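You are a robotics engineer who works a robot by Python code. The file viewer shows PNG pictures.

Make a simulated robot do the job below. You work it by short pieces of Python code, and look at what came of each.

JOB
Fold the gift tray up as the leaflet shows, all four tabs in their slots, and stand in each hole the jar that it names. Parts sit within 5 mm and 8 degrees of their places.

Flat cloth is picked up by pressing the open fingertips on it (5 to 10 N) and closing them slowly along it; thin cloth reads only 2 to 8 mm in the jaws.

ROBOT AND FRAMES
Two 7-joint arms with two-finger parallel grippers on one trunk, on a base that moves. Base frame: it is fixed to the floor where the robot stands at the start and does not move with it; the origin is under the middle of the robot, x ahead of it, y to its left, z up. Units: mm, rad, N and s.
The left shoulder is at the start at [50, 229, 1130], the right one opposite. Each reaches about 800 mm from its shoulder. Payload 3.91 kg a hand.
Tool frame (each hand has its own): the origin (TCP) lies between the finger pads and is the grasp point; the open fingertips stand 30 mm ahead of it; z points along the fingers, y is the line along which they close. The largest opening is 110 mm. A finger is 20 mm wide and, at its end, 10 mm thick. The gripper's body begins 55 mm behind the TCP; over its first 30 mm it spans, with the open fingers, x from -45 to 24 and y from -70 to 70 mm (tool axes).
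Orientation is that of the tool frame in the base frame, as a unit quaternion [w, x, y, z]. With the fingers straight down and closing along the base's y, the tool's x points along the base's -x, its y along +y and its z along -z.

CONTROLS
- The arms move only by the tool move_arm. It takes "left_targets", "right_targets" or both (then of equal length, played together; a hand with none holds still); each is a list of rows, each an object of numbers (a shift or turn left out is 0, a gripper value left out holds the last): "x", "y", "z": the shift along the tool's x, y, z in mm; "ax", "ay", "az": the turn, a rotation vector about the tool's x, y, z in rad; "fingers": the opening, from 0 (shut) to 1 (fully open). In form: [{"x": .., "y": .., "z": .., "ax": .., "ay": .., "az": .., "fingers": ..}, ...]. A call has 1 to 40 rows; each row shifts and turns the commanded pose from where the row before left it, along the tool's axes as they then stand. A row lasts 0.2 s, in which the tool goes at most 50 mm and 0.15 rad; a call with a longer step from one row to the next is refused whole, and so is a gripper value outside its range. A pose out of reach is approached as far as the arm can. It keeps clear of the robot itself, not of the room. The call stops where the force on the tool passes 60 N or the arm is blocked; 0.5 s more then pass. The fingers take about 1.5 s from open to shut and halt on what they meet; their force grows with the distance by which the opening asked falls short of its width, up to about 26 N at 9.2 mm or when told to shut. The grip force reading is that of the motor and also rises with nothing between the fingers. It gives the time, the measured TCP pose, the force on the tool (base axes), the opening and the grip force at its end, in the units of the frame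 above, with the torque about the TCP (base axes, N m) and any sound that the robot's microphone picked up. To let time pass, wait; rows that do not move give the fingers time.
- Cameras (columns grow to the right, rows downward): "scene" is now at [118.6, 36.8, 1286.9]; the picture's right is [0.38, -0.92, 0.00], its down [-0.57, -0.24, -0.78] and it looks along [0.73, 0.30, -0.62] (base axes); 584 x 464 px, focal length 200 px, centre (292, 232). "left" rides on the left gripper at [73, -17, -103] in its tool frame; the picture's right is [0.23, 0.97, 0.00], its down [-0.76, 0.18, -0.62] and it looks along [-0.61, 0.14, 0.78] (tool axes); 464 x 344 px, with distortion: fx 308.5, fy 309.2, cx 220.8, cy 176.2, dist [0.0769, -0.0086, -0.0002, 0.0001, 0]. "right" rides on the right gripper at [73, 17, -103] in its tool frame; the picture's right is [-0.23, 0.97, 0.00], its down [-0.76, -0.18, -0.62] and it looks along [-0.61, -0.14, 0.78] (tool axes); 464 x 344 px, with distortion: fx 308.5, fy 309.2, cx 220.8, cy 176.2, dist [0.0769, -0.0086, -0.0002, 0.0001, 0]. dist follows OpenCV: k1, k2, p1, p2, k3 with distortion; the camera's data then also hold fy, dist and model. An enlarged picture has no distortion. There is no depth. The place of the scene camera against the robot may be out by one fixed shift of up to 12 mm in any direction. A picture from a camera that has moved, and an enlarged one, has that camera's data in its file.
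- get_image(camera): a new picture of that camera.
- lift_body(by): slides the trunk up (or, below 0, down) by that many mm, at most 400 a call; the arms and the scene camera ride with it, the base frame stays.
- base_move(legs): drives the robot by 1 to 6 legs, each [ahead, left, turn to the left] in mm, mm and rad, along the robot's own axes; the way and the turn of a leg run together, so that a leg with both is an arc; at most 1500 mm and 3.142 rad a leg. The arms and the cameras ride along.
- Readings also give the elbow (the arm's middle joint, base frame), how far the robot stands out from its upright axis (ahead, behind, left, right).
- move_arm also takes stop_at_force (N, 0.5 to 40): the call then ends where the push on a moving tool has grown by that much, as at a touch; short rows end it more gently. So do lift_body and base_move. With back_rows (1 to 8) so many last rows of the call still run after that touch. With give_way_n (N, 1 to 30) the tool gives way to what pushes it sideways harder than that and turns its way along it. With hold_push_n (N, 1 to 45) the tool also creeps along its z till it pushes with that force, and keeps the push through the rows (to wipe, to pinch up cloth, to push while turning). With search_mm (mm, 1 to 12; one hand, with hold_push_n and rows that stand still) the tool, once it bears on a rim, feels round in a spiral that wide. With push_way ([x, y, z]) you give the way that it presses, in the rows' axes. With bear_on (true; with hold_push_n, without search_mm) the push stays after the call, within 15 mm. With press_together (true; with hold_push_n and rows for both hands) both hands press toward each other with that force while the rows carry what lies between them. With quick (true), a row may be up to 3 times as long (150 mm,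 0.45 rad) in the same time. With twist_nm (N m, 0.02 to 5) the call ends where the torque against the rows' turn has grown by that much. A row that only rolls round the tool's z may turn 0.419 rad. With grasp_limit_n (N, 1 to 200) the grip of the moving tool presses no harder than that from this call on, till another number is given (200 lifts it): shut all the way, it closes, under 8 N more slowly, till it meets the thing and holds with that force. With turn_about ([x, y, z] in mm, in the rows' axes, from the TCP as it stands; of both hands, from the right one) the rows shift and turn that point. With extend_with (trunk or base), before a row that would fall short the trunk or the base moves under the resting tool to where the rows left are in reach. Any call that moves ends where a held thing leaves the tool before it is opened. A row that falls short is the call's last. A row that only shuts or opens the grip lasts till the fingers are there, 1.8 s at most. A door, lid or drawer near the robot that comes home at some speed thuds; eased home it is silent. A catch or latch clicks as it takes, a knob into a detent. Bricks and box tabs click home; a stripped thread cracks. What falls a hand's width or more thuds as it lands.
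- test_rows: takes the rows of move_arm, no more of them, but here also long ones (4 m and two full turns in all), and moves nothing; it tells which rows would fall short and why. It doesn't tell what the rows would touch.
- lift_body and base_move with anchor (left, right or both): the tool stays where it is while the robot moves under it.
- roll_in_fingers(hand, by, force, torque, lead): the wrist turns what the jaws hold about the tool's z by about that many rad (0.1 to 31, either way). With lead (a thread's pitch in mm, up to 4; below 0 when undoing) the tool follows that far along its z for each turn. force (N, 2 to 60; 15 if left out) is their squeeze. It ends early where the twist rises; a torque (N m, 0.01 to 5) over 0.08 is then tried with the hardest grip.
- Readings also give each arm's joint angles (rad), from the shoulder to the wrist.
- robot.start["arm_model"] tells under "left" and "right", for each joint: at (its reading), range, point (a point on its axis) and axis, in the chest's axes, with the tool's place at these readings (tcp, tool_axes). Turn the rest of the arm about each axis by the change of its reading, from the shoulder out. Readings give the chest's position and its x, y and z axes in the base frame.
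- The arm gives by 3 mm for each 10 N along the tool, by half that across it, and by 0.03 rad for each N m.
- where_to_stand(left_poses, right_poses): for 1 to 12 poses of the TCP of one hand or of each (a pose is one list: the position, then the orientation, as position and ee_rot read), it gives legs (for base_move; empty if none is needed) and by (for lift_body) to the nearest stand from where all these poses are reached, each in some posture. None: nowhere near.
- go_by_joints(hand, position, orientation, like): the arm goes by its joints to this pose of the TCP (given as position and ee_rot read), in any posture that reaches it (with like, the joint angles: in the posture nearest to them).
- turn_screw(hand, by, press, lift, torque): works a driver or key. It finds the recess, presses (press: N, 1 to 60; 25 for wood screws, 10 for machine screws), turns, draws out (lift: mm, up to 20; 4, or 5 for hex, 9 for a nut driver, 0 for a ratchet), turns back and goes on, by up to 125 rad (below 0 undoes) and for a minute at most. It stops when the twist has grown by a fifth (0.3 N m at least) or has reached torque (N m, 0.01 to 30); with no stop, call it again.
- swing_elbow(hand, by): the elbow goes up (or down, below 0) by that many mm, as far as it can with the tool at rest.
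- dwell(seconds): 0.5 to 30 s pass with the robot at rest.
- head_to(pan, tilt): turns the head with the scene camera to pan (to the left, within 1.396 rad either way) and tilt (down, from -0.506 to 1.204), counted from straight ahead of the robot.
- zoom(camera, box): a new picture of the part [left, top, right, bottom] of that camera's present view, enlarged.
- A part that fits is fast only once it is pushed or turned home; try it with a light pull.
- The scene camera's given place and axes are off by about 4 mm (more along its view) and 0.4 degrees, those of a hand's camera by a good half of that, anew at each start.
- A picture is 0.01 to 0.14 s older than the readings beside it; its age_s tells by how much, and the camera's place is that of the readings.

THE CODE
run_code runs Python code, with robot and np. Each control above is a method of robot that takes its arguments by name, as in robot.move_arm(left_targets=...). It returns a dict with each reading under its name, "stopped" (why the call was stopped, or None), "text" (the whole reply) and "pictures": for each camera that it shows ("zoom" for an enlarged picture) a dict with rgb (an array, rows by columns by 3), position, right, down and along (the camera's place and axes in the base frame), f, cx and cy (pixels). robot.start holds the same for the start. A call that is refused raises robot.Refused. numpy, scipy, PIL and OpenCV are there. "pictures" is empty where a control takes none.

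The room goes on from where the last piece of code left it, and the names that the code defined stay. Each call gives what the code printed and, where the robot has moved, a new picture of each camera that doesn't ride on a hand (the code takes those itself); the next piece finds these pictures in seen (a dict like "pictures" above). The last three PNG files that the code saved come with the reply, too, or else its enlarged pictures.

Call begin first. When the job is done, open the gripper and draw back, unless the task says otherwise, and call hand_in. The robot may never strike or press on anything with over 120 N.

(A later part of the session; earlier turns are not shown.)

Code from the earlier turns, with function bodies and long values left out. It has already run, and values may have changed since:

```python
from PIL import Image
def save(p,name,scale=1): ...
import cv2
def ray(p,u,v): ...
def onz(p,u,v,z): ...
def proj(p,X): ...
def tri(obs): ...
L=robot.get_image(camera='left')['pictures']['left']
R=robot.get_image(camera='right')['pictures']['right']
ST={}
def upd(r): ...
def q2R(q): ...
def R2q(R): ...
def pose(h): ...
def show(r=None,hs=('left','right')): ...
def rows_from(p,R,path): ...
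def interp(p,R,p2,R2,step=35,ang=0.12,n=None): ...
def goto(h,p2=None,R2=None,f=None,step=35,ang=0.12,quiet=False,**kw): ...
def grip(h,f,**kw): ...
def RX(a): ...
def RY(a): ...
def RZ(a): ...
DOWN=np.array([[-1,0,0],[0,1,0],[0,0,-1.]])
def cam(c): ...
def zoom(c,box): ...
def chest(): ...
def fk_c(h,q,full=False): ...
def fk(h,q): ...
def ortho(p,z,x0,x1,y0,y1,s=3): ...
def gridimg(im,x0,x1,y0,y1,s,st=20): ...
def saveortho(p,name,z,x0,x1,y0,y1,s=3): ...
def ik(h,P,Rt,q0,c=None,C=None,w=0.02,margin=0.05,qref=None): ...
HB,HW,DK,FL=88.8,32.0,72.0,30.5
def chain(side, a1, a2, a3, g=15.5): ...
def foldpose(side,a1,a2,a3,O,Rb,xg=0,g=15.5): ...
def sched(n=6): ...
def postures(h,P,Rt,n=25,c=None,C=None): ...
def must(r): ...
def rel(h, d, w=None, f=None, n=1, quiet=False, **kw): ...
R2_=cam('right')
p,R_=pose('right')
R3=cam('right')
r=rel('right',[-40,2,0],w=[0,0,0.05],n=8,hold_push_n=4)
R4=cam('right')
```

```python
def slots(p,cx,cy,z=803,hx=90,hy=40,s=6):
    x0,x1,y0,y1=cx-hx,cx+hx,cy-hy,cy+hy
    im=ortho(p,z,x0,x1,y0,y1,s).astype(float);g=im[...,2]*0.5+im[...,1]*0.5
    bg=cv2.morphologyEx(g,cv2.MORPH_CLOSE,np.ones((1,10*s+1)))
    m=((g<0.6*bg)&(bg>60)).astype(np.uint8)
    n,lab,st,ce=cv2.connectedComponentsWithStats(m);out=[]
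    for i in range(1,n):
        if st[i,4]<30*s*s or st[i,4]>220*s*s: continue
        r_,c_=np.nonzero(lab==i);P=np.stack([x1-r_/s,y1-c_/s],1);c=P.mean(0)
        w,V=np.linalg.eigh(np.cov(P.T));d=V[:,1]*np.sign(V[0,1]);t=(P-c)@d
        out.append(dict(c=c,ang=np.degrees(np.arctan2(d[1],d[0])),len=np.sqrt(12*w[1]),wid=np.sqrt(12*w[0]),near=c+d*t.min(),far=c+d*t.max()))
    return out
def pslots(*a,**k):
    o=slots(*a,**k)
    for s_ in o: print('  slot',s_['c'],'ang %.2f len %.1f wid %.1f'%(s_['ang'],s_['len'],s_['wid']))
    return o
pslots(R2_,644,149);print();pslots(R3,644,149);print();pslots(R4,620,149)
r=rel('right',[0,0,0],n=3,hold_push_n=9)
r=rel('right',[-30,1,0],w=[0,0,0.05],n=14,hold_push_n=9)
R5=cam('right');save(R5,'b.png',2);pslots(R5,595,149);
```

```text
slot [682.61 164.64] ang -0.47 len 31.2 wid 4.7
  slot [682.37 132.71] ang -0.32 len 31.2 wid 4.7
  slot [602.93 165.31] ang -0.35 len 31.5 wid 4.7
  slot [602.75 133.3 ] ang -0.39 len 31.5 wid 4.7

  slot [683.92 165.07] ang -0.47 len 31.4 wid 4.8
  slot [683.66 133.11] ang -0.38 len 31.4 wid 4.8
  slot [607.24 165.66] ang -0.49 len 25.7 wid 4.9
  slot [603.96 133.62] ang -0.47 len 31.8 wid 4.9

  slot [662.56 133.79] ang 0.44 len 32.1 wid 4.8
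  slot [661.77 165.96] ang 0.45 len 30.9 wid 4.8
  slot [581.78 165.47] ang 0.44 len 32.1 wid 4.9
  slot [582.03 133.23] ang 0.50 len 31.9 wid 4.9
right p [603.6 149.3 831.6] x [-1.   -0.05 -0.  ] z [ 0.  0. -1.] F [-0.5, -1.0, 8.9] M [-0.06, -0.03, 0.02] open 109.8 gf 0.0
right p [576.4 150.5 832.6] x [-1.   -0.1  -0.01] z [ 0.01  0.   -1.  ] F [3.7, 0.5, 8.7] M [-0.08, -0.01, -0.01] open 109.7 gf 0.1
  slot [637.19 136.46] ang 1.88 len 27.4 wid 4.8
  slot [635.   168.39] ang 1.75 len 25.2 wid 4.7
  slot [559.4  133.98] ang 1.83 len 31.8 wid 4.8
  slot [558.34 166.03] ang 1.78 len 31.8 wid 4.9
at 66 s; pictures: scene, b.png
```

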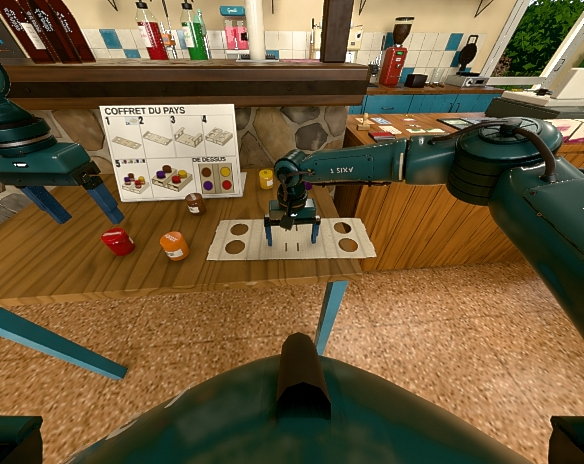

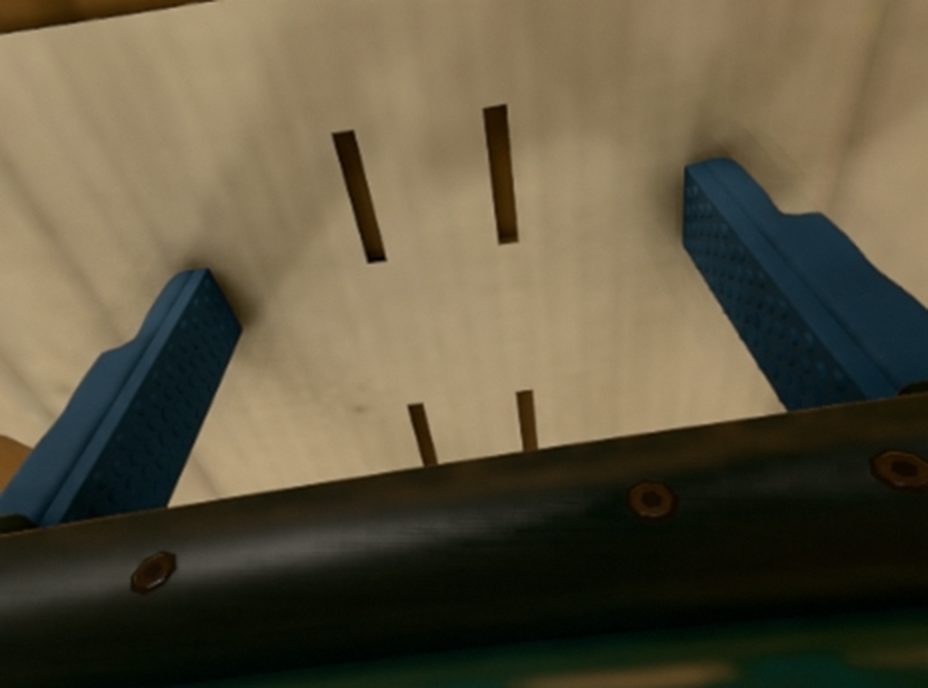

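```python
rel('right',[0,0,10],n=2)
must(goto('right',[612,151.5,841],RZ(0.03)@DOWN,step=15))
r=goto('right',[612,151.5,826],RZ(0.03)@DOWN,step=1.5,stop_at_force=2.5)
r=rel('right',[0,0,0],n=4,hold_push_n=9)
r=rel('right',[-60,2,0],w=[0,0,0.085],n=30,hold_push_n=9)
R5=cam('right');save(R5,'b.png',2);pslots(R5,550,151);
```

```text
right p [572.8 152.  837.8] x [-1.  -0.1 -0. ] z [ 0. -0. -1.] F [0.4, 0.1, 0.8] M [0.02, 0.0, 0.0] open 109.8 gf 0.0
right p [612.1 151.5 841.8] x [-1.   -0.03 -0.  ] z [-0.  0. -1.] F [-0.7, 0.5, -0.2] M [0.0, 0.01, 0.01] open 109.8 gf 0.1
STOPPED: stopped in row 8 (right hand): the force on the tool changed by as much as was asked; the commanded pose now lies on the row's line, as far along as the tool got
right p [612.7 151.2 833.2] x [-1.   -0.03 -0.  ] z [ 0.  0. -1.] F [0.6, 0.0, 0.6] M [-0.02, -0.01, 0.0] open 109.8 gf 0.1
right p [612.9 151.3 833.1] x [-1.   -0.03  0.  ] z [-0.  0. -1.] F [-0.7, -0.6, 9.9] M [-0.07, 0.04, 0.16] open 109.8 gf 0.0
right p [555.6 151.5 832.1] x [-0.99 -0.11 -0.01] z [ 0.01  0.   -1.  ] F [3.0, 0.0, 9.8] M [-0.11, -0.07, 0.04] open 109.8 gf 0.0
  slot [594.65 138.69] ang 3.03 len 31.9 wid 4.9
  slot [592.97 170.86] ang 3.04 len 31.8 wid 4.8
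  slot [515.32 134.5 ] ang 3.07 len 30.2 wid 4.9
  slot [516.33 166.9 ] ang 3.05 len 24.6 wid 4.9
at 77 s; pictures: scene, b.png
```

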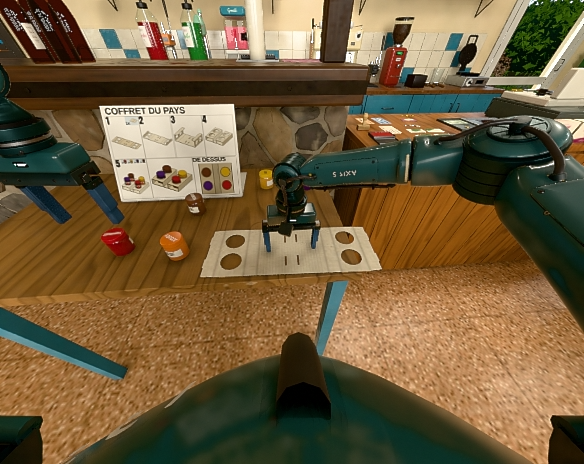

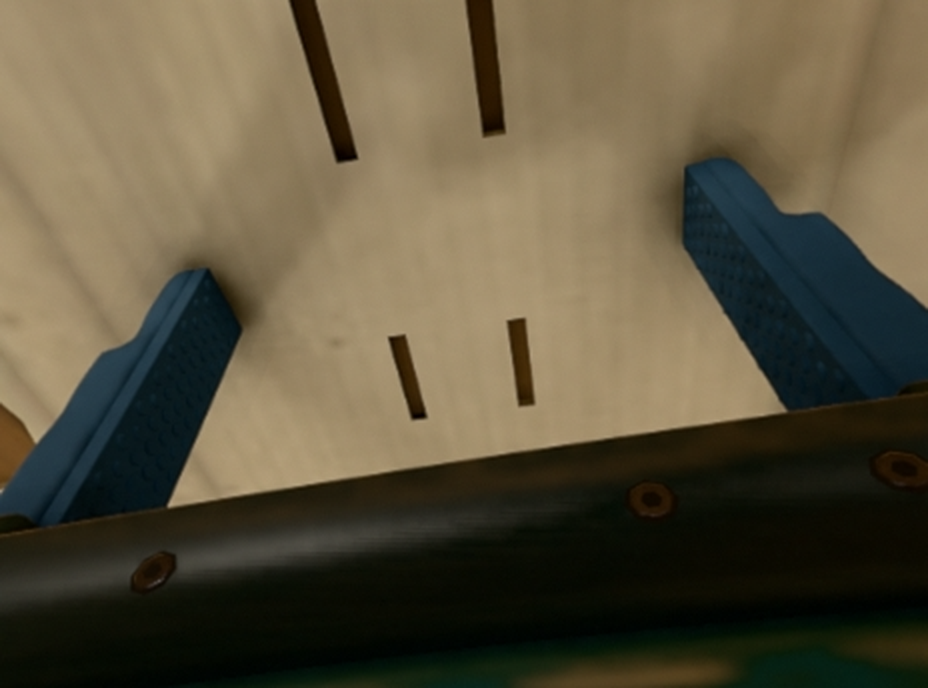

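```python
def blankpose(p,cx,cy,z=803):
    o=[s_ for s_ in slots(p,cx,cy,z) if abs(s_['len']-31.8)<1.2]
    a=np.radians(np.mean([s_['ang'] for s_ in o]));Rr=RZ(a)[:2,:2];cs=[]
    for s_ in o:
        l=Rr.T@(s_['c']-[cx,cy]);cs.append(s_['c']-Rr@np.array([40*np.sign(l[0]),16*np.sign(l[1])]))
    c=np.mean(cs,0);print('blank',c,'deg %.2f'%np.degrees(a),'n',len(o),'spread',np.ptp(cs,axis=0));return c,a
rel('right',[0,0,10],n=2)
must(goto('right',[578,154,841],RZ(0.02)@DOWN,step=15))
r=goto('right',[578,154,826],RZ(0.02)@DOWN,step=1.5,stop_at_force=2.5)
r=rel('right',[0,0,0],n=4,hold_push_n=12)
r=rel('right',[-35,1,0],w=[0,0,0.11],n=20,hold_push_n=12)
R5=cam('right');save(R5,'b.png',2);pslots(R5,525,153);c,a=blankpose(R5,525,153)
```

```text
right p [552.3 152.3 838. ] x [-0.99 -0.11  0.  ] z [-0. -0. -1.] F [0.3, 0.5, -0.6] M [0.02, 0.0, -0.05] open 109.8 gf 0.2
right p [578.3 155.3 842.3] x [-1.   -0.02  0.  ] z [-0.  0. -1.] F [1.3, -0.1, 0.3] M [0.04, 0.0, -0.02] open 109.8 gf 0.1
STOPPED: stopped in row 7 (right hand): the force on the tool changed by as much as was asked; the commanded pose now lies on the row's line, as far along as the tool got
right p [579.2 153.6 833.2] x [-1.   -0.02  0.  ] z [-0.  0. -1.] F [0.7, 0.0, 0.6] M [-0.04, 0.01, 0.02] open 109.8 gf 0.0
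right p [579.2 153.7 833.1] x [-1.   -0.02  0.  ] z [ 0. -0. -1.] F [-0.9, -2.3, 11.3] M [-0.12, 0.04, 0.0] open 109.8 gf 0.2
right p [547.1 154.4 833.1] x [-0.99 -0.13 -0.02] z [ 0.02  0.   -1.  ] F [5.3, -0.8, 11.9] M [-0.06, -0.05, -0.02] open 109.8 gf 0.1
  slot [570.73 140.49] ang 6.54 len 31.8 wid 4.8
  slot [567.14 172.42] ang 6.46 len 31.7 wid 4.8
  slot [500.37 132.44] ang 6.97 len 13.3 wid 4.9
  slot [500.12 164.78] ang 10.89 len 6.5 wid 4.9
blank [529.2  151.93] deg 6.50 n 2 spread [0.04 0.13]
at 86 s; pictures: scene, b.png
```

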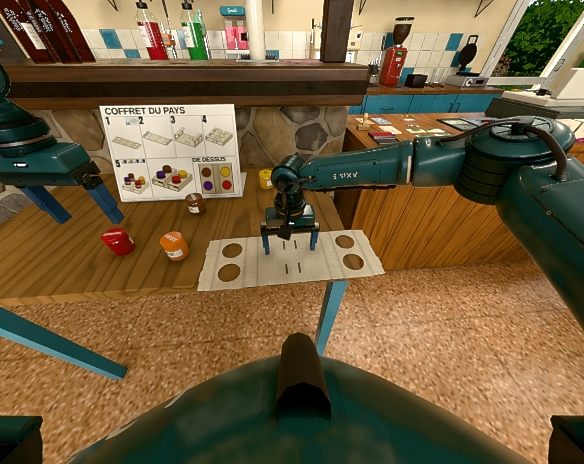

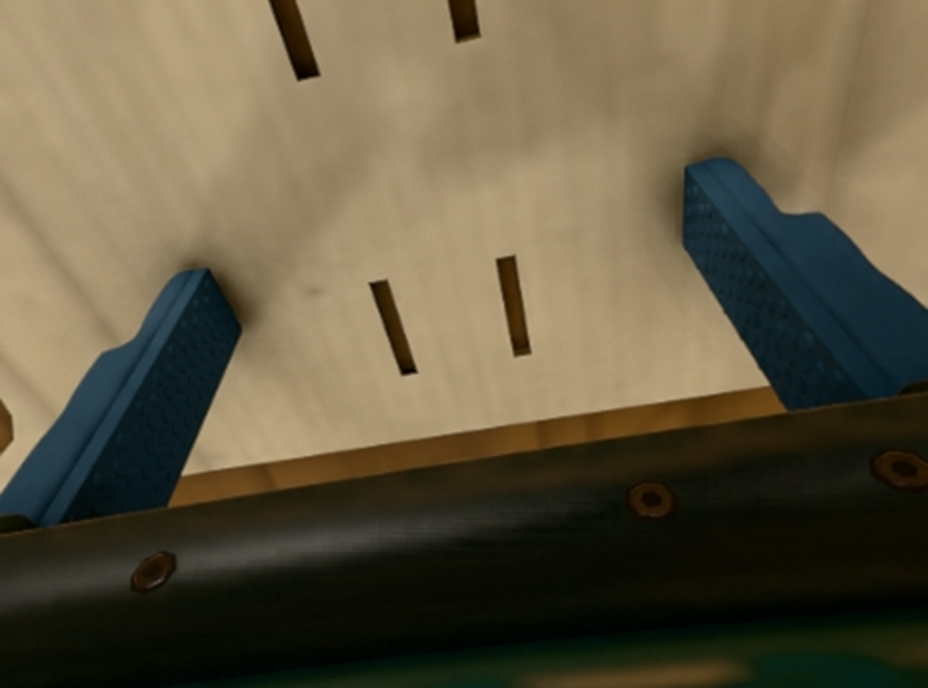

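```python
r=rel('right',[-33,0,0],n=18,hold_push_n=12)
R5=cam('right');c,a=blankpose(R5,500,152)
rel('right',[0,0,15],n=3)
must(goto('right',[470,148,930],RZ(0.1)@DOWN,step=25))
R6=cam('right');pslots(R6,500,152);c,a=blankpose(R6,500,152)
saveortho(R6,'a.png',803,390,620,0,300,3.3)
Z=zoom('scene',[170,200,410,330]); save(Z,'c.png',1.7)
```

```text
right p [515.  153.9 833.4] x [-0.99 -0.13 -0.02] z [ 0.02  0.   -1.  ] F [5.9, -0.2, 12.4] M [-0.1, -0.06, 0.05] open 109.8 gf 0.2
blank [502.11 150.92] deg 6.30 n 2 spread [0.03 0.15]
right p [511.3 153.4 842.3] x [-0.99 -0.13 -0.01] z [ 0.01  0.   -1.  ] F [0.4, -0.2, -0.2] M [-0.03, -0.03, 0.01] open 109.8 gf 0.1
right p [472.6 151.3 931.3] x [-0.99 -0.1   0.01] z [-0.01  0.   -1.  ] F [-0.6, 0.2, 0.6] M [0.02, -0.03, -0.01] open 109.8 gf 0.1
  slot [540.51 139.81] ang 6.04 len 31.5 wid 4.7
  slot [536.93 171.6 ] ang 6.27 len 31.3 wid 4.7
  slot [462.91 131.25] ang 7.38 len 29.0 wid 4.7
  slot [459.75 163.22] ang 6.42 len 27.6 wid 4.6
blank [498.95 151.42] deg 6.15 n 2 spread [0.15 0.03]
at 92 s; pictures: scene, a.png, c.png
```

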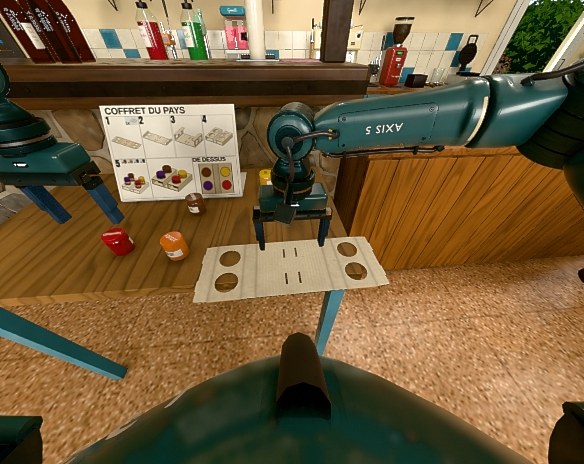

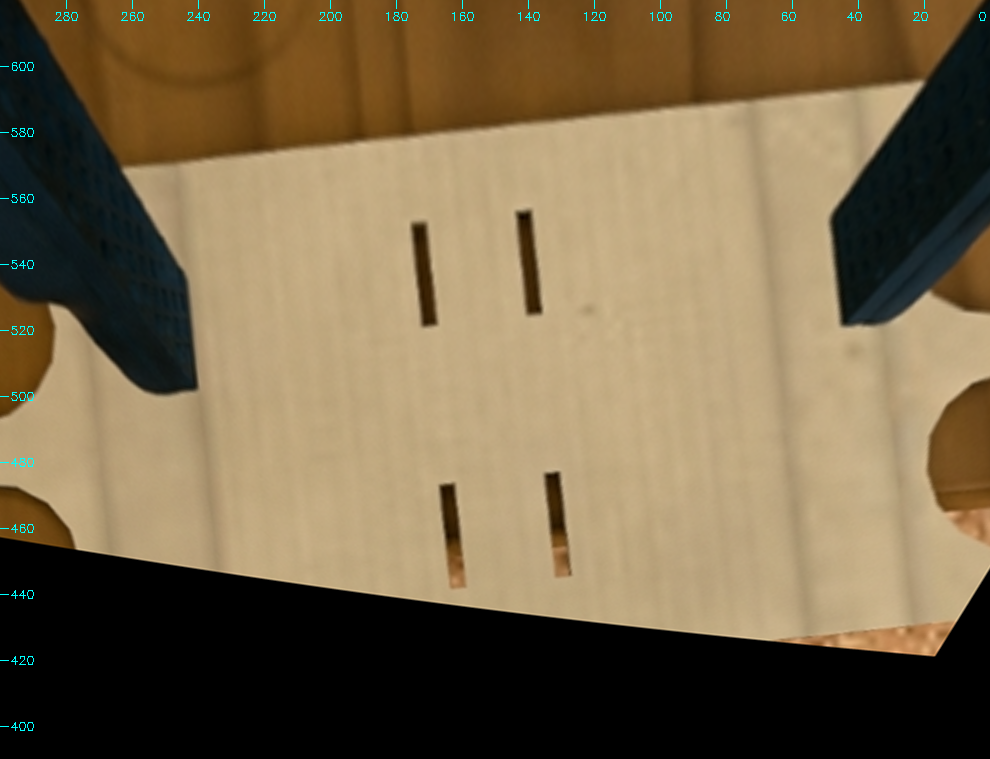

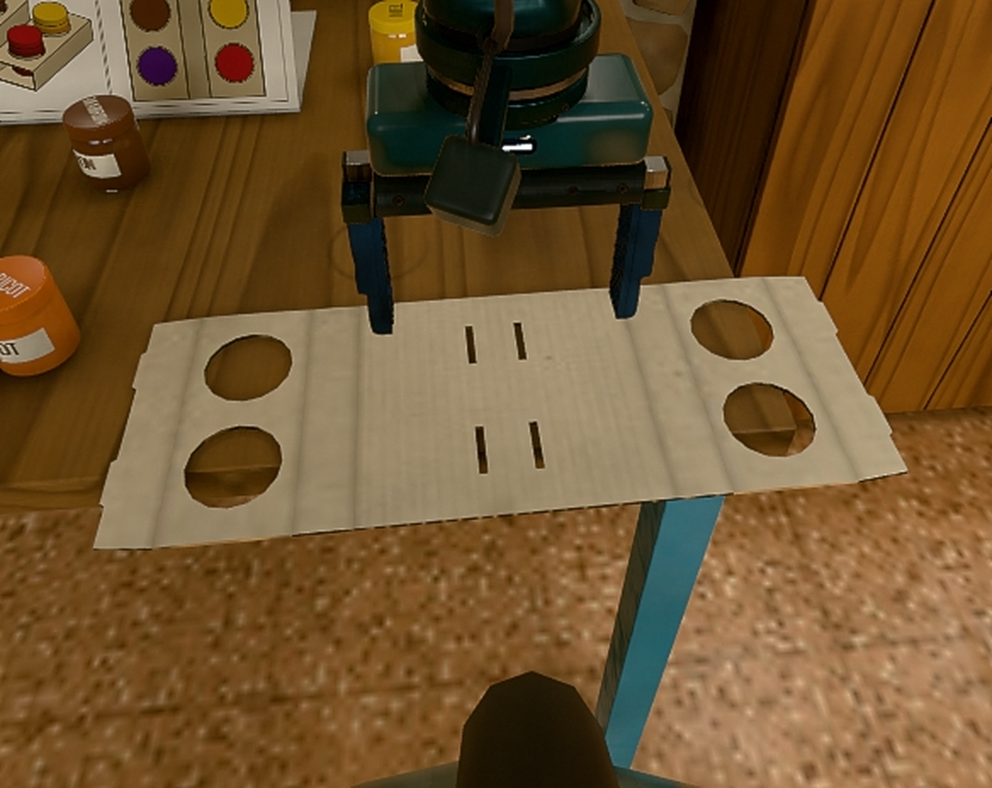

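```python
BC=np.array([499.5,151.3]);BA=np.radians(6.2)
must(goto('right',[450,20,1000],DOWN))
upd(robot.head_to(pan=1.39,tilt=0.7));save(cam('scene'),'a.png',1.3)
upd(robot.head_to(pan=-1.39,tilt=0.7));save(cam('scene'),'b.png',1.3)
upd(robot.head_to(pan=0,tilt=0.8));
```

```text
right p [448.1  17.4 999.3] x [-1.  0. -0.] z [ 0. -0. -1.] F [-0.6, 0.2, -0.4] M [-0.03, 0.01, -0.01] open 109.8 gf 0.1
at 100 s; pictures: scene, a.png, b.png
```

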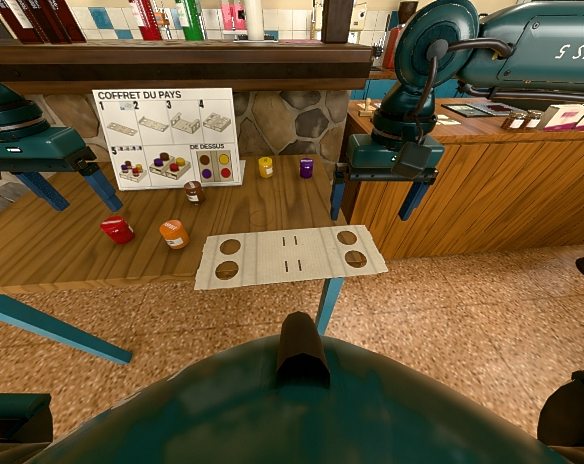

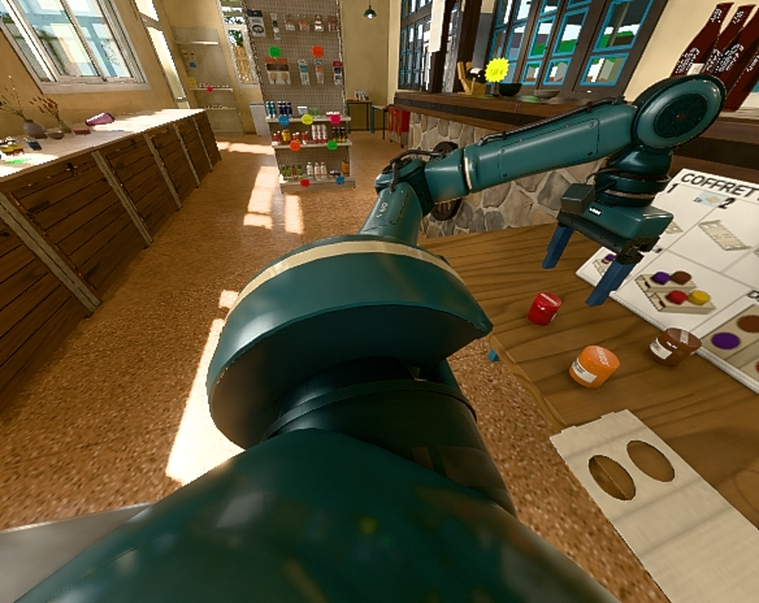

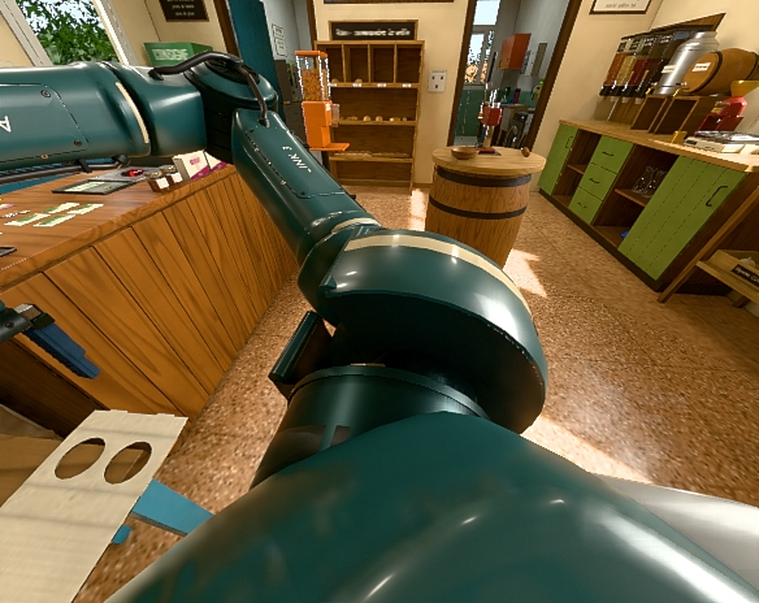

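```python
Rb=RZ(BA);ex,ey=Rb[:,0],Rb[:,1]
O=np.r_[BC,801.5]-82.3*ex
tgt=O-520*ex
c,C=chest();d=C.T@(tgt-c);hd=np.arctan2(C[1,0],C[0,0])
print(d,hd)
r=upd(robot.base_move(legs=[[float(d[0]),float(d[1]),0],[0,0,float(BA-hd)]]));show(r);print(ST['chest position'],ST['chest axes'])
c,C=chest()
for h,side,seed in(('right',-1,[0.2,0.3,-0.5,1.94,-0.6,-0.7,0]),('left',1,[0.2,0.3,-0.5,1.94,-0.6,-0.7,0]),('left',1,[0.2,0.3,-0.5,1.94,2.5,0.7,0])):
    S=sched(3);P,Rt=foldpose(side,*S[5],O,Rb)
    print(h)
    for o in postures(h,P,Rt,14)[:6]: print('  ',round(o[0],2),o[1],Rb.T@(o[2]-O))
    if h=='left':break
```

```text
[-169.38  -59.83 -255.5 ] 9.999999966666667e-05
left p [259.6 496.9 999.1] x [-0.99 -0.1  -0.  ] z [ 0.  0. -1.] F [0.4, 0.3, -0.4] M [0.01, -0.04, -0.04] open 88.2 gf 0.1
right p [291.5  -5.4 997.6] x [-0.99 -0.11  0.  ] z [ 0. -0. -1.] F [0.0, 0.6, -0.7] M [0.02, 0.01, 0.04] open 109.8 gf 0.0
[-97.4, 85.4, 1056.8] [[0.9944, 0.1055, -0.0001], [-0.1055, 0.9944, 0.0003], [0.0001, -0.0003, 1.0]]
right
   0.44 [ 0.11  0.27 -0.51  2.07 -0.72 -0.76 -0.15] [-417.58 -304.86  -41.95]
   0.44 [ 0.08  0.21 -0.45  2.07 -0.7  -0.71 -0.24] [-427.49 -285.29  -47.71]
   0.44 [ 0.28  0.49 -0.73  2.07 -0.74 -0.94  0.11] [-378.5  -363.36  -10.51]
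   0.44 [ 0.08  0.22 -0.46  2.07 -0.7  -0.72 -0.22] [-425.69 -289.08  -46.74]
   0.44 [ 0.49  0.64 -1.    2.07 -0.72 -1.11  0.33] [-337.36 -402.85   32.93]
   0.44 [ 0.75  0.73 -1.3   2.07 -0.66 -1.25  0.52] [-299.17 -423.36   80.83]
left
   0.44 [ 0.97  0.77 -1.56  2.08 -0.61 -1.35  0.66] [-271.22  428.17  121.93]
   0.44 [ 0.82  0.76 -1.39  2.08 -0.65 -1.29  0.57] [-289.5   425.95   95.56]
   0.44 [ 0.02  0.09 -0.35  2.08 -0.63 -0.62 -0.42] [-443.42  247.44  -53.76]
   0.39 [-0.02 -0.02 -0.28  2.08 -0.55 -0.56 -0.58] [-453.23  217.5   -54.83]
   0.36 [-0.02 -0.04 -0.26  2.08 -0.53 -0.54 -0.63] [-455.48  209.5   -54.55]
   0.34 [ 0.69  0.73 -1.23  2.08  2.46  1.22 -2.66] [-307.57  420.14   71.19]
at 102 s; pictures: scene
```

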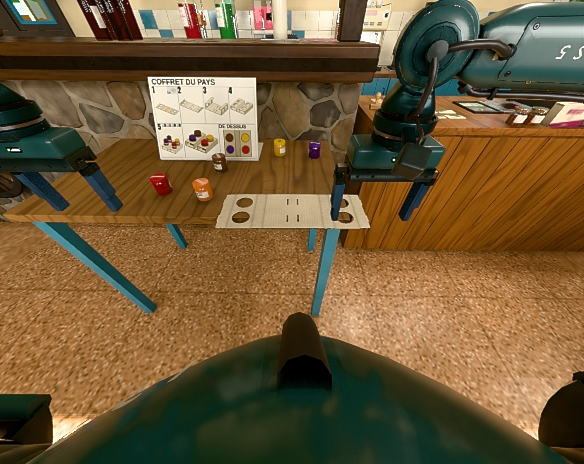

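```python
Q0={}
for h,side in(('right',-1),('left',1)):
    S=sched(6);qm=np.array([0.25,0.45,-0.7,2.07,-0.74,-0.9,0.05])
    qs={};q=qm.copy()
    for i in range(10,19):
        q,e,ea=ik(h,*foldpose(side,*S[i],O,Rb),q,w=0.01);qs[i]=(q,e)
    q=qm.copy()
    for i in range(9,-1,-1):
        q,e,ea=ik(h,*foldpose(side,*S[i],O,Rb),q,w=0.01);qs[i]=(q,e)
    for i in range(0,19,3):print(h,i,qs[i][0],round(qs[i][1],2))
    P,Rt=foldpose(side,0,0,0,O,Rb,xg=-70);P=P+[0,0,60]
    q1,e,ea=ik(h,P,Rt,qs[0][0]);Q0[h]=(P,Rt,q1);q0=np.array(ST[h+'_joint angles']);print(q0,q1,e)
    for t in np.linspace(0,1,9):
        P,R_,pts,_=fk_c(h,q0+(q1-q0)*t,True);c,C=chest();print('   ',Rb.T@(C@P+c-O),Rb.T@(C@pts[3]+c-O),R_[:,2])
```

```text
right 0 [-0.12 -0.07 -0.02  1.94 -0.04 -0.25  1.53] 0.0
right 3 [-0.1   0.04 -0.12  1.97 -0.4  -0.31  1.19] 0.0
right 6 [-0.06  0.2  -0.27  1.97 -0.71 -0.44  0.84] 0.0
right 9 [ 0.16  0.43 -0.58  2.07 -0.74 -0.81  0.28] 0.0
right 12 [ 0.38  0.43 -0.87  2.03 -0.78 -1.05 -0.37] 0.0
right 15 [ 0.56  0.36 -1.12  1.91 -0.81 -1.23 -1.03] 0.0
right 18 [ 0.67  0.3  -1.35  1.74 -0.84 -1.32 -1.6 ] 0.0
[ 2.11  0.68 -1.75  1.98 -1.13  1.57 -1.88] [-0.3  -0.08 -0.05  2.3  -0.05 -0.43  1.52] 0.008040483674870239
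    [-140.24 -132.09  197.03] [-249.82 -410.87  381.34] [ 0.   -0.01 -1.  ]
    [-201.87  -26.49  170.48] [-207.46 -385.75  318.5 ] [-0.27  0.34 -0.9 ]
    [-267.36   50.74  198.18] [-186.88 -359.93  241.37] [-0.54  0.62 -0.57]
    [-297.9    87.27  266.69] [-192.42 -333.72  158.27] [-0.63  0.77 -0.07]
    [-271.1    79.35  338.06] [-225.18 -307.4    78.59] [-0.46  0.77  0.44]
    [-194.86   32.26  367.24] [-282.94 -281.14   11.56] [-0.05  0.64  0.76]
    [-105.57  -41.71  324.65] [-360.37 -255.06  -34.84] [0.45 0.43 0.78]
    [ -51.4  -126.93  211.5 ] [-449.68 -229.22  -54.85] [0.85 0.2  0.49]
    [ -70.   -208.29   59.98] [-541.47 -203.64  -45.65] [1. 0. 0.]
left 0 [-0.12 -0.07 -0.01  1.94 -0.03 -0.25  1.53] 0.0
left 3 [-0.11  0.05 -0.11  1.97 -0.39 -0.31  1.19] 0.0
left 6 [-0.07  0.2  -0.26  1.98 -0.71 -0.44  0.85] 0.0
left 9 [ 0.15  0.43 -0.57  2.07 -0.74 -0.81  0.29] 0.0
left 12 [ 0.37  0.44 -0.87  2.03 -0.78 -1.05 -0.37] 0.0
left 15 [ 0.55  0.37 -1.12  1.92 -0.81 -1.23 -1.03] 0.0
left 18 [ 0.67  0.31 -1.35  1.75 -0.84 -1.32 -1.6 ] 0.0
[ 1.69  1.26 -1.28  1.85  1.72 -1.95  0.62] [-0.31 -0.08 -0.04  2.3  -0.04 -0.42  1.52] 0.00801977147694919
    [-118.86  369.57  197.31] [-355.38  516.86  274.84] [ 0.  0. -1.]
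    [-64.44 298.18 154.93] [-308.58  494.44  243.75] [ 0.18 -0.02 -0.98]
    [-32.04 213.24 118.21] [-277.4   465.23  192.38] [ 0.35 -0.17 -0.92]
    [-20.64 130.72  98.46] [-268.85  430.17  128.64] [ 0.47 -0.39 -0.79]
    [-20.47  70.81  98.8 ] [-286.17  390.27   62.48] [ 0.58 -0.57 -0.58]
    [-21.11  49.74 109.47] [-328.45  346.6     4.28] [ 0.7  -0.63 -0.34]
    [-21.52  72.75 112.75] [-390.76  300.25  -36.82] [ 0.84 -0.53 -0.13]
    [-32.86 131.68  95.62] [-465.06  252.31  -54.35] [ 0.95 -0.3  -0.01]
    [-70.01 208.29  59.98] [-541.47  203.87  -45.48] [1. 0. 0.]
at 102 s; pictures: none, as the robot has not moved
```

```python
for h,side in(('right',-1),('left',1)):
    P,Rt=foldpose(side,0,0,0,O,Rb,xg=-80);P=P+[0,0,140]
    q1,e,ea=ik(h,P,Rt,np.array([0.3,0.45,-0.6,2.2,-0.9,-0.9,2.0]));print(q1,e)
    r=upd(robot.go_by_joints(hand=h,position=[float(a) for a in P],orientation=R2q(Rt),like=[float(a) for a in q1]));show(r,(h,));print(ST[h+'_joint angles'],ST[h+'_elbow'])
```

```text
[-0.04  0.5  -0.35  2.46 -0.49 -0.9   2.37] 7.9578293697971025
right p [361.  -73.  940.8] x [-0.11  0.99  0.  ] z [ 0.99  0.11 -0.  ] F [0.1, 0.4, -0.2] M [0.01, 0.05, 0.07] open 109.8 gf 0.1
[0.518, 1.04, -1.004, 2.498, -0.553, -1.267, 3.005] [98.6, -381.5, 917.6]
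[-0.05  0.52 -0.34  2.46 -0.5  -0.9   2.4 ] 8.54192799031734
left p [315.7 340.3 942.8] x [ 0.11 -0.99  0.  ] z [ 0.99  0.11 -0.  ] F [0.7, 0.7, -0.7] M [0.05, 0.01, -0.03] open 88.2 gf 0.1
[0.51, 1.049, -0.995, 2.503, -0.55, -1.269, 3.005] [-7.2, 589.6, 911.3]
at 112 s; pictures: scene
```

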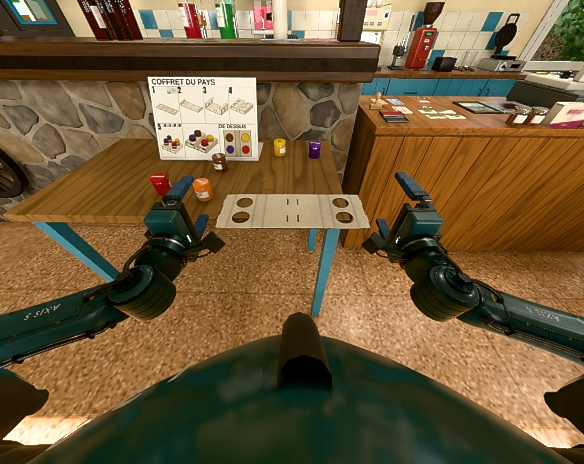

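```python
def goto2(tl,tr,fl=None,fr=None,step=25,ang=0.1,n=None,**kw):
    pl,Rl=pose('left');pr,Rr=pose('right')
    if n is None: n=max(len(interp(pl,Rl,*tl,step,ang)),len(interp(pr,Rr,*tr,step,ang)))
    a=rows_from(pl,Rl,interp(pl,Rl,*tl,n=n));b=rows_from(pr,Rr,interp(pr,Rr,*tr,n=n))
    if fl is not None:a[0]['fingers']=fl
    if fr is not None:b[0]['fingers']=fr
    r=upd(robot.move_arm(left_targets=a,right_targets=b,**kw));show(r);return r
def jj():
    for h in('left','right'):print(h,ST[h+'_joint angles'],'elbow',Rb.T@(np.array(ST[h+'_elbow'])-O))
def fp(side,xg,dz=0,a=(0,0,0),g=16):
    P,Rt=foldpose(side,*a,O,Rb,xg=xg,g=g);return P+[0,0,dz],Rt
HB=88.0
goto2(fp(1,-55,60),fp(-1,-55,60),fl=1.0,fr=1.0);jj()
for h in('left','right'):
    r=upd(robot.swing_elbow(hand=h,by=-70));show(r,(h,))
jj()
Lh=cam('left');Rh=cam('right');save(Lh,'a.png',2);save(Rh,'b.png',2)
```

```text
left p [340.4 344.7 860.4] x [ 0.11 -0.99  0.  ] z [ 0.99  0.11 -0.  ] F [0.3, -0.5, -0.6] M [-0.01, -0.02, 0.01] open 109.8 gf 0.1
right p [384.5 -71.  862.7] x [-0.11  0.99  0.  ] z [ 0.99  0.11 -0.  ] F [0.3, -0.3, 0.6] M [0.01, 0.03, 0.0] open 109.8 gf 0.1
left [0.129, 0.84, -0.737, 2.255, -0.803, -0.972, 3.011] elbow [-425.22  451.35   42.4 ]
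right [0.161, 0.848, -0.77, 2.262, -0.796, -0.993, 3.014] elbow [-421.06 -451.98   43.3 ]
left p [341.6 345.2 860.5] x [ 0.11 -0.99  0.  ] z [0.99 0.11 0.  ] F [-0.1, 0.3, 0.4] M [-0.01, 0.0, 0.0] open 109.8 gf 0.1
right p [384.4 -71.1 862.8] x [-0.11  0.99  0.  ] z [ 0.99  0.11 -0.  ] F [0.0, 0.0, -0.2] M [0.0, 0.04, -0.03] open 109.8 gf 0.0
left [-0.161, 0.436, -0.319, 2.25, -0.689, -0.635, 2.539] elbow [-493.76  351.97  -25.9 ]
right [-0.124, 0.499, -0.375, 2.264, -0.7, -0.7, 2.595] elbow [-487.63 -373.13  -19.2 ]
at 115 s; pictures: scene, a.png, b.png
```

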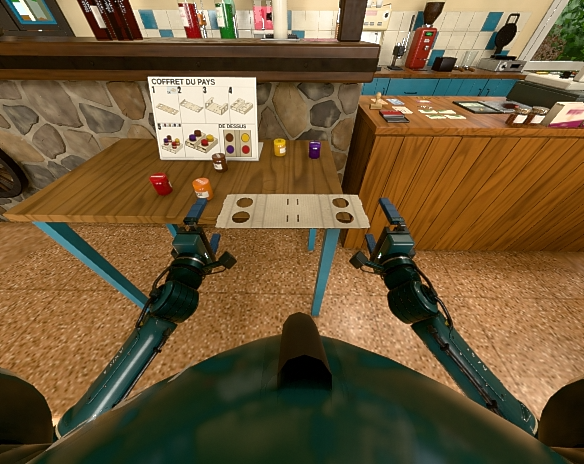

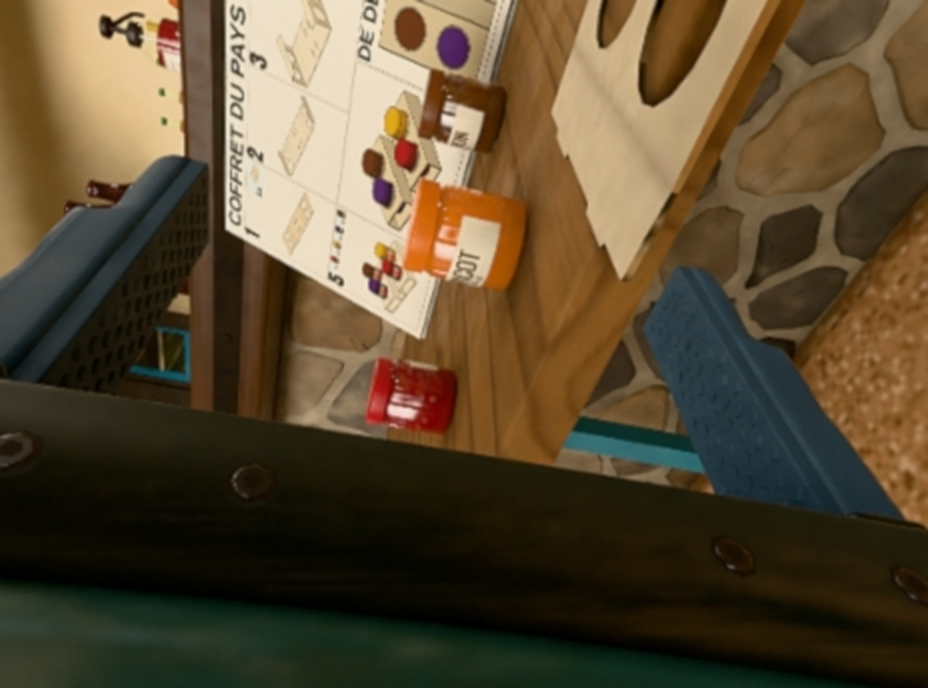

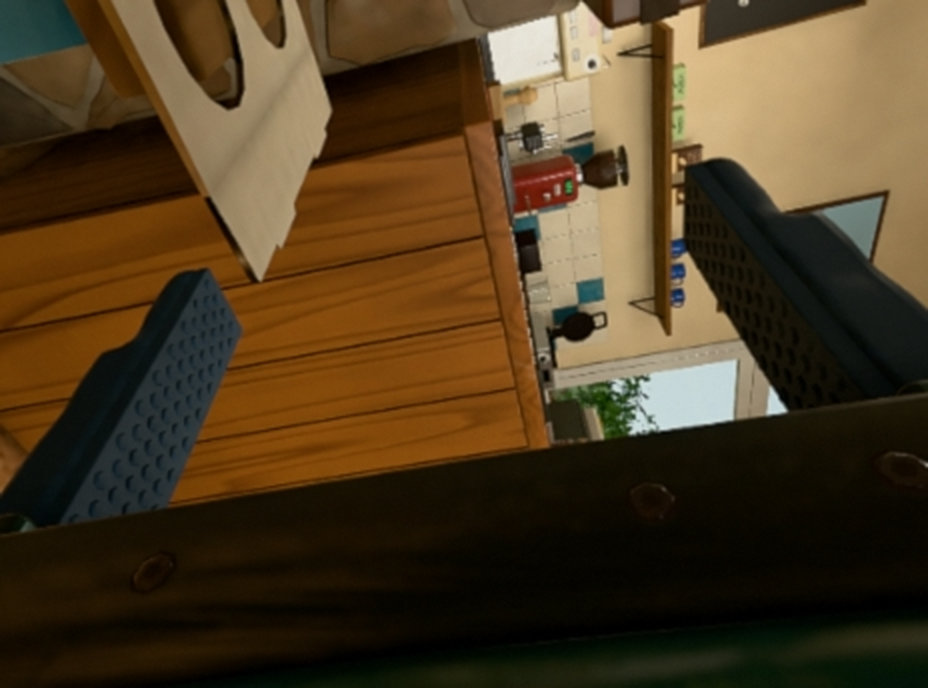

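```python
LEN=164.6
def wingpts(side,a,O_=None,Rb_=None,off=1.5):
    O_=O if O_ is None else O_;Rb_=Rb if Rb_ is None else Rb_
    def d(t): return np.array([0,side*np.cos(t),np.sin(t)])
    def nrm(t): return np.array([0,-side*np.sin(t),np.cos(t)])
    c1=np.array([0,side*HB,0.]);t1,t2,t3=a[0],a[0]+a[1],sum(a)
    c2=c1+HW*d(t1);c3=c2+DK*d(t2);X=np.array([1.,0,0]);Ls=[]
    def quad(p,q,t,x0=0,x1=LEN): 
        n=nrm(t)*off;return [p+n+x0*X,q+n+x0*X,q+n+x1*X,p+n+x1*X,p+n+x0*X]
    Ls.append(quad(np.zeros(3),c1,0));Ls.append(quad(c1,c2,t1));Ls.append(quad(c2,c3,t2))
    n=nrm(t3)*off;e=c3+FL*d(t3);tb=3*d(t3);m=LEN/2
    Ls.append([c3+n,e+n+3*X,e+n+(m-54.2)*X,e+tb+n+(m-54.2)*X,e+tb+n+(m-25.8)*X,e+n+(m-25.8)*X,e+n+(m+25.8)*X,e+tb+n+(m+25.8)*X,e+tb+n+(m+54.2)*X,e+n+(m+54.2)*X,e+n+(LEN-3)*X,c3+n+LEN*X])
    for s in(-1,1):
        Ls.append([(c2+c3)/2+nrm(t2)*off+(m+s*36.2+26.5*np.cos(u))*X+26.5*np.sin(u)*d(t2) for u in np.linspace(0,2*np.pi,25)])
        Ls.append([np.array([m+s*40+i*16,side*16+j*2.4,1.5]) for i,j in((-1,-1),(-1,1),(1,1),(1,-1),(-1,-1))])
    return [O_+np.array(l)@Rb_.T for l in Ls]
def fingerpts(h):
    p,R=pose(h);w=ST[h+'_opening']/2
    return [p+np.array([[10,s*w,-20],[10,s*w,30],[-10,s*w,30],[-10,s*w,-20]])@R.T for s in(-1,1)]
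def overlay(p,Ls,name=None,sc=2,cols=None):
    im=cv2.resize(p['rgb'].astype(np.uint8),None,fx=sc,fy=sc,interpolation=cv2.INTER_CUBIC)
    for i,l in enumerate(Ls):
        l=np.array(l);l=np.vstack([np.linspace(l[k],l[k+1],6) for k in range(len(l)-1)])
        dep=(l-p['position'])@p['along'];uv=(proj(p,l)+0.5)*sc-0.5
        for k in range(len(l)-1):
            if dep[k]>15 and dep[k+1]>15 and np.abs(uv[k:k+2]).max()<3000:
                cv2.line(im,tuple(int(v) for v in np.round(uv[k]*16)),tuple(int(v) for v in np.round(uv[k+1]*16)),(0,255,0) if cols is None else cols[i],1,cv2.LINE_AA,4)
    if name: Image.fromarray(im).save(name)
    return im
zl=zoom('left',[230,0,430,180]);zr=zoom('right',[20,0,220,180])
overlay(zl,wingpts(1,(0,0,0))+fingerpts('left'),'a.png');overlay(zr,wingpts(-1,(0,0,0))+fingerpts('right'),'b.png');
```

```text
at 115 s; pictures: a.png, b.png
```

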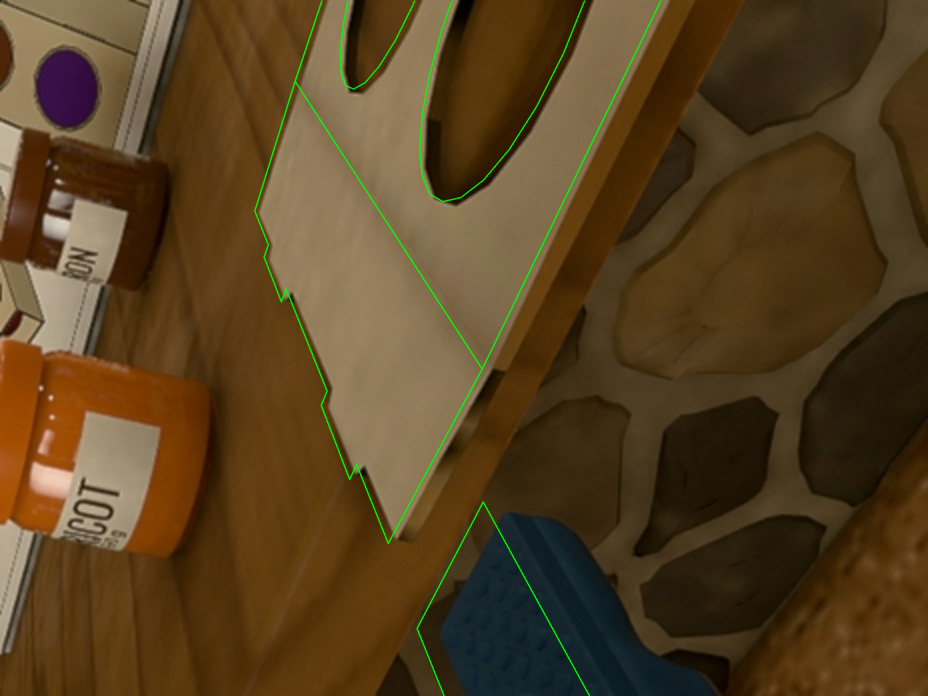

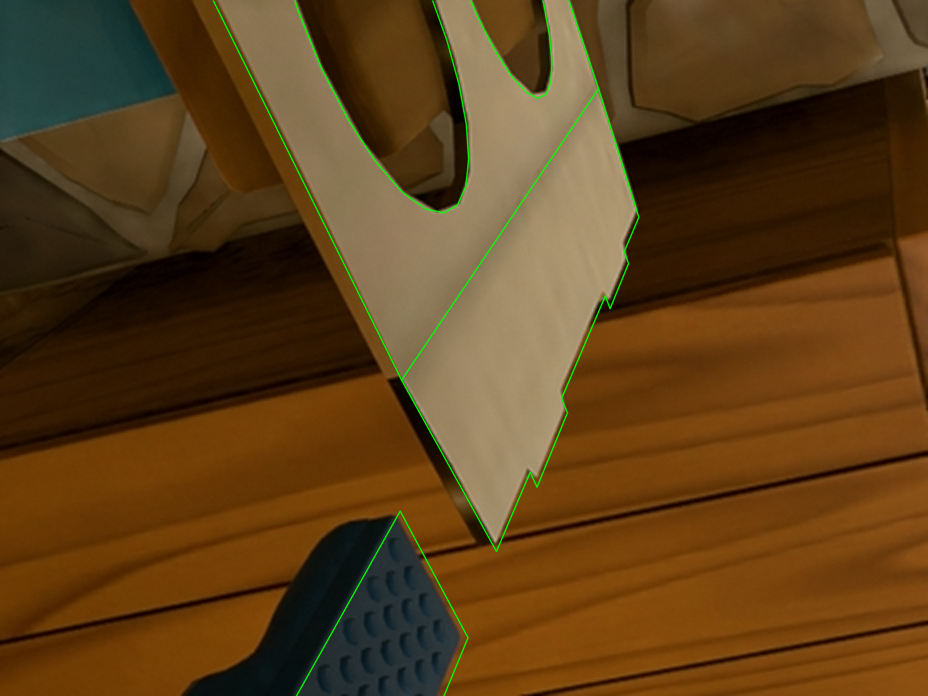

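```python
for h,p in(('left',Lh),('right',Rh)):
    P,R_=pose(h);print(h,'cam in tool',R_.T@(p['position']-P),R_.T@p['right'],R_.T@p['down'],R_.T@p['along'])
    for l in fingerpts(h): print((proj(p,l[1:3])+.5)*2)
ims=[]
for h,bx in(('left',[70,60,150,140]),('left',[295,115,375,195]),('right',[60,115,140,195]),('right',[310,60,390,140])):
    z=zoom(h,bx);ims.append(overlay(z,fingerpts(h),sc=1.3));globals()['ZF_%s_%d'%(h,bx[0])]=z
Image.fromarray(np.vstack([np.hstack(ims[:2]),np.hstack(ims[2:])])).save('a.png');print(ims[0].shape)
```

```text
left cam in tool [  73.13  -15.62 -102.93] [0.23 0.97 0.  ] [-0.76  0.18 -0.62] [-0.61  0.14  0.78]
[[201.73 160.65]
 [203.38 241.27]]
[[666.17 261.47]
 [631.65 326.33]]
right cam in tool [  73.16   17.33 -101.03] [-0.23  0.97  0.  ] [-0.76 -0.18 -0.62] [-0.61 -0.14  0.78]
[[211.38 266.13]
 [246.85 331.05]]
[[679.04 165.04]
 [677.84 245.9 ]]
(452, 603, 3)
at 115 s; pictures: a.png
```

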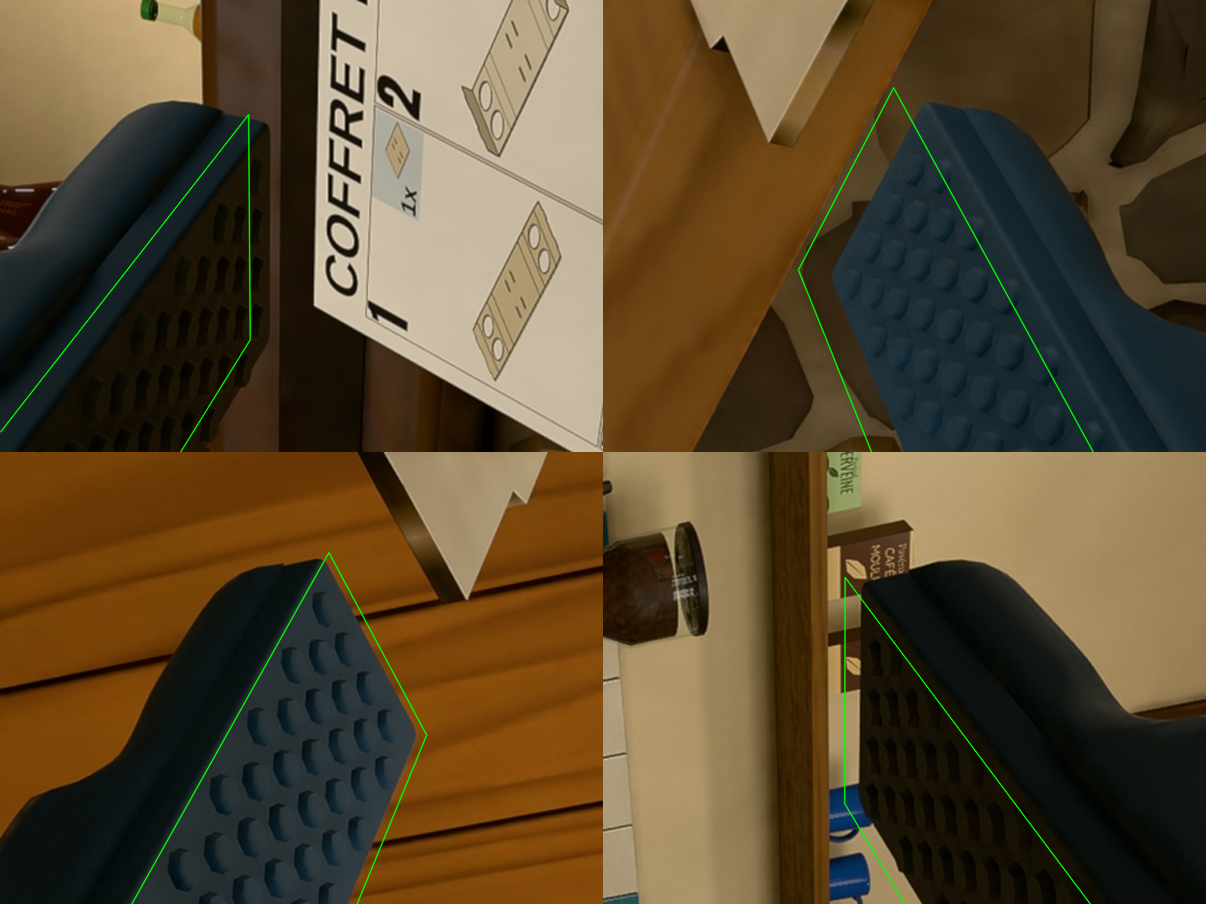

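```python
CT={'left':np.array([73,-17,-103.]),'right':np.array([73,17,-103.])}
CA={}
for h,p in(('left',L),('right',R)):
    A=np.stack([p['right'],p['down'],p['along']],1);CA[h]=DOWN.T@A
print(CA)
def camtool(h,p):
    A=np.stack([p['right'],p['down'],p['along']],1);U,_,Vt=np.linalg.svd(A@CA[h].T);R_=U@Vt
    return p['position']-R_@CT[h],R_
def fingerpts(h,pic=None,w=None):
    p,R=pose(h) if pic is None else camtool(h,pic);w=ST[h+'_opening']/2 if w is None else w
    return [p+np.array([[10,s*w,-20],[10,s*w,30],[-10,s*w,30],[-10,s*w,-20]])@R.T for s in(-1,1)]
ims=[]
for h,k in(('left',70),('left',295),('right',60),('right',310)):
    z=globals()['ZF_%s_%d'%(h,k)];ims.append(overlay(z,fingerpts(h,z),sc=1.3));print(camtool(h,z)[0],pose(h)[0])
Image.fromarray(np.vstack([np.hstack(ims[:2]),np.hstack(ims[2:])])).save('a.png')
for i in range(4):
    upd(robot.dwell(seconds=0.5));print(pose('left')[0],camtool('left',cam('left'))[0],pose('right')[0],camtool('right',cam('right'))[0])
```

```text
{'left': array([[ 0.23, -0.76, -0.61],
       [ 0.97,  0.18,  0.14],
       [-0.  , -0.62,  0.78]]), 'right': array([[-0.23, -0.76, -0.61],
       [ 0.97, -0.18, -0.14],
       [ 0.  , -0.62,  0.78]])}
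[341.53 345.39 859.67] [341.5 345.4 860.8]
[341.53 345.39 859.67] [341.5 345.4 860.8]
[386.22 -70.92 863.06] [384.4 -71.1 862.8]
[386.22 -70.92 863.06] [384.4 -71.1 862.8]
[341.5 345.3 860.7] [341.63 345.19 859.46] [384.4 -71.1 862.6] [386.23 -70.9  862.81]
[341.5 345.3 860.7] [341.53 345.19 859.56] [384.5 -71.  862.7] [386.34 -70.9  862.93]
[341.5 345.3 860.8] [341.63 345.29 859.57] [384.5 -71.  862.7] [386.34 -70.9  862.94]
[341.5 345.3 860.8] [341.63 345.3  859.58] [384.5 -71.  862.7] [386.34 -70.9  862.93]
at 117 s; pictures: scene, a.png
```

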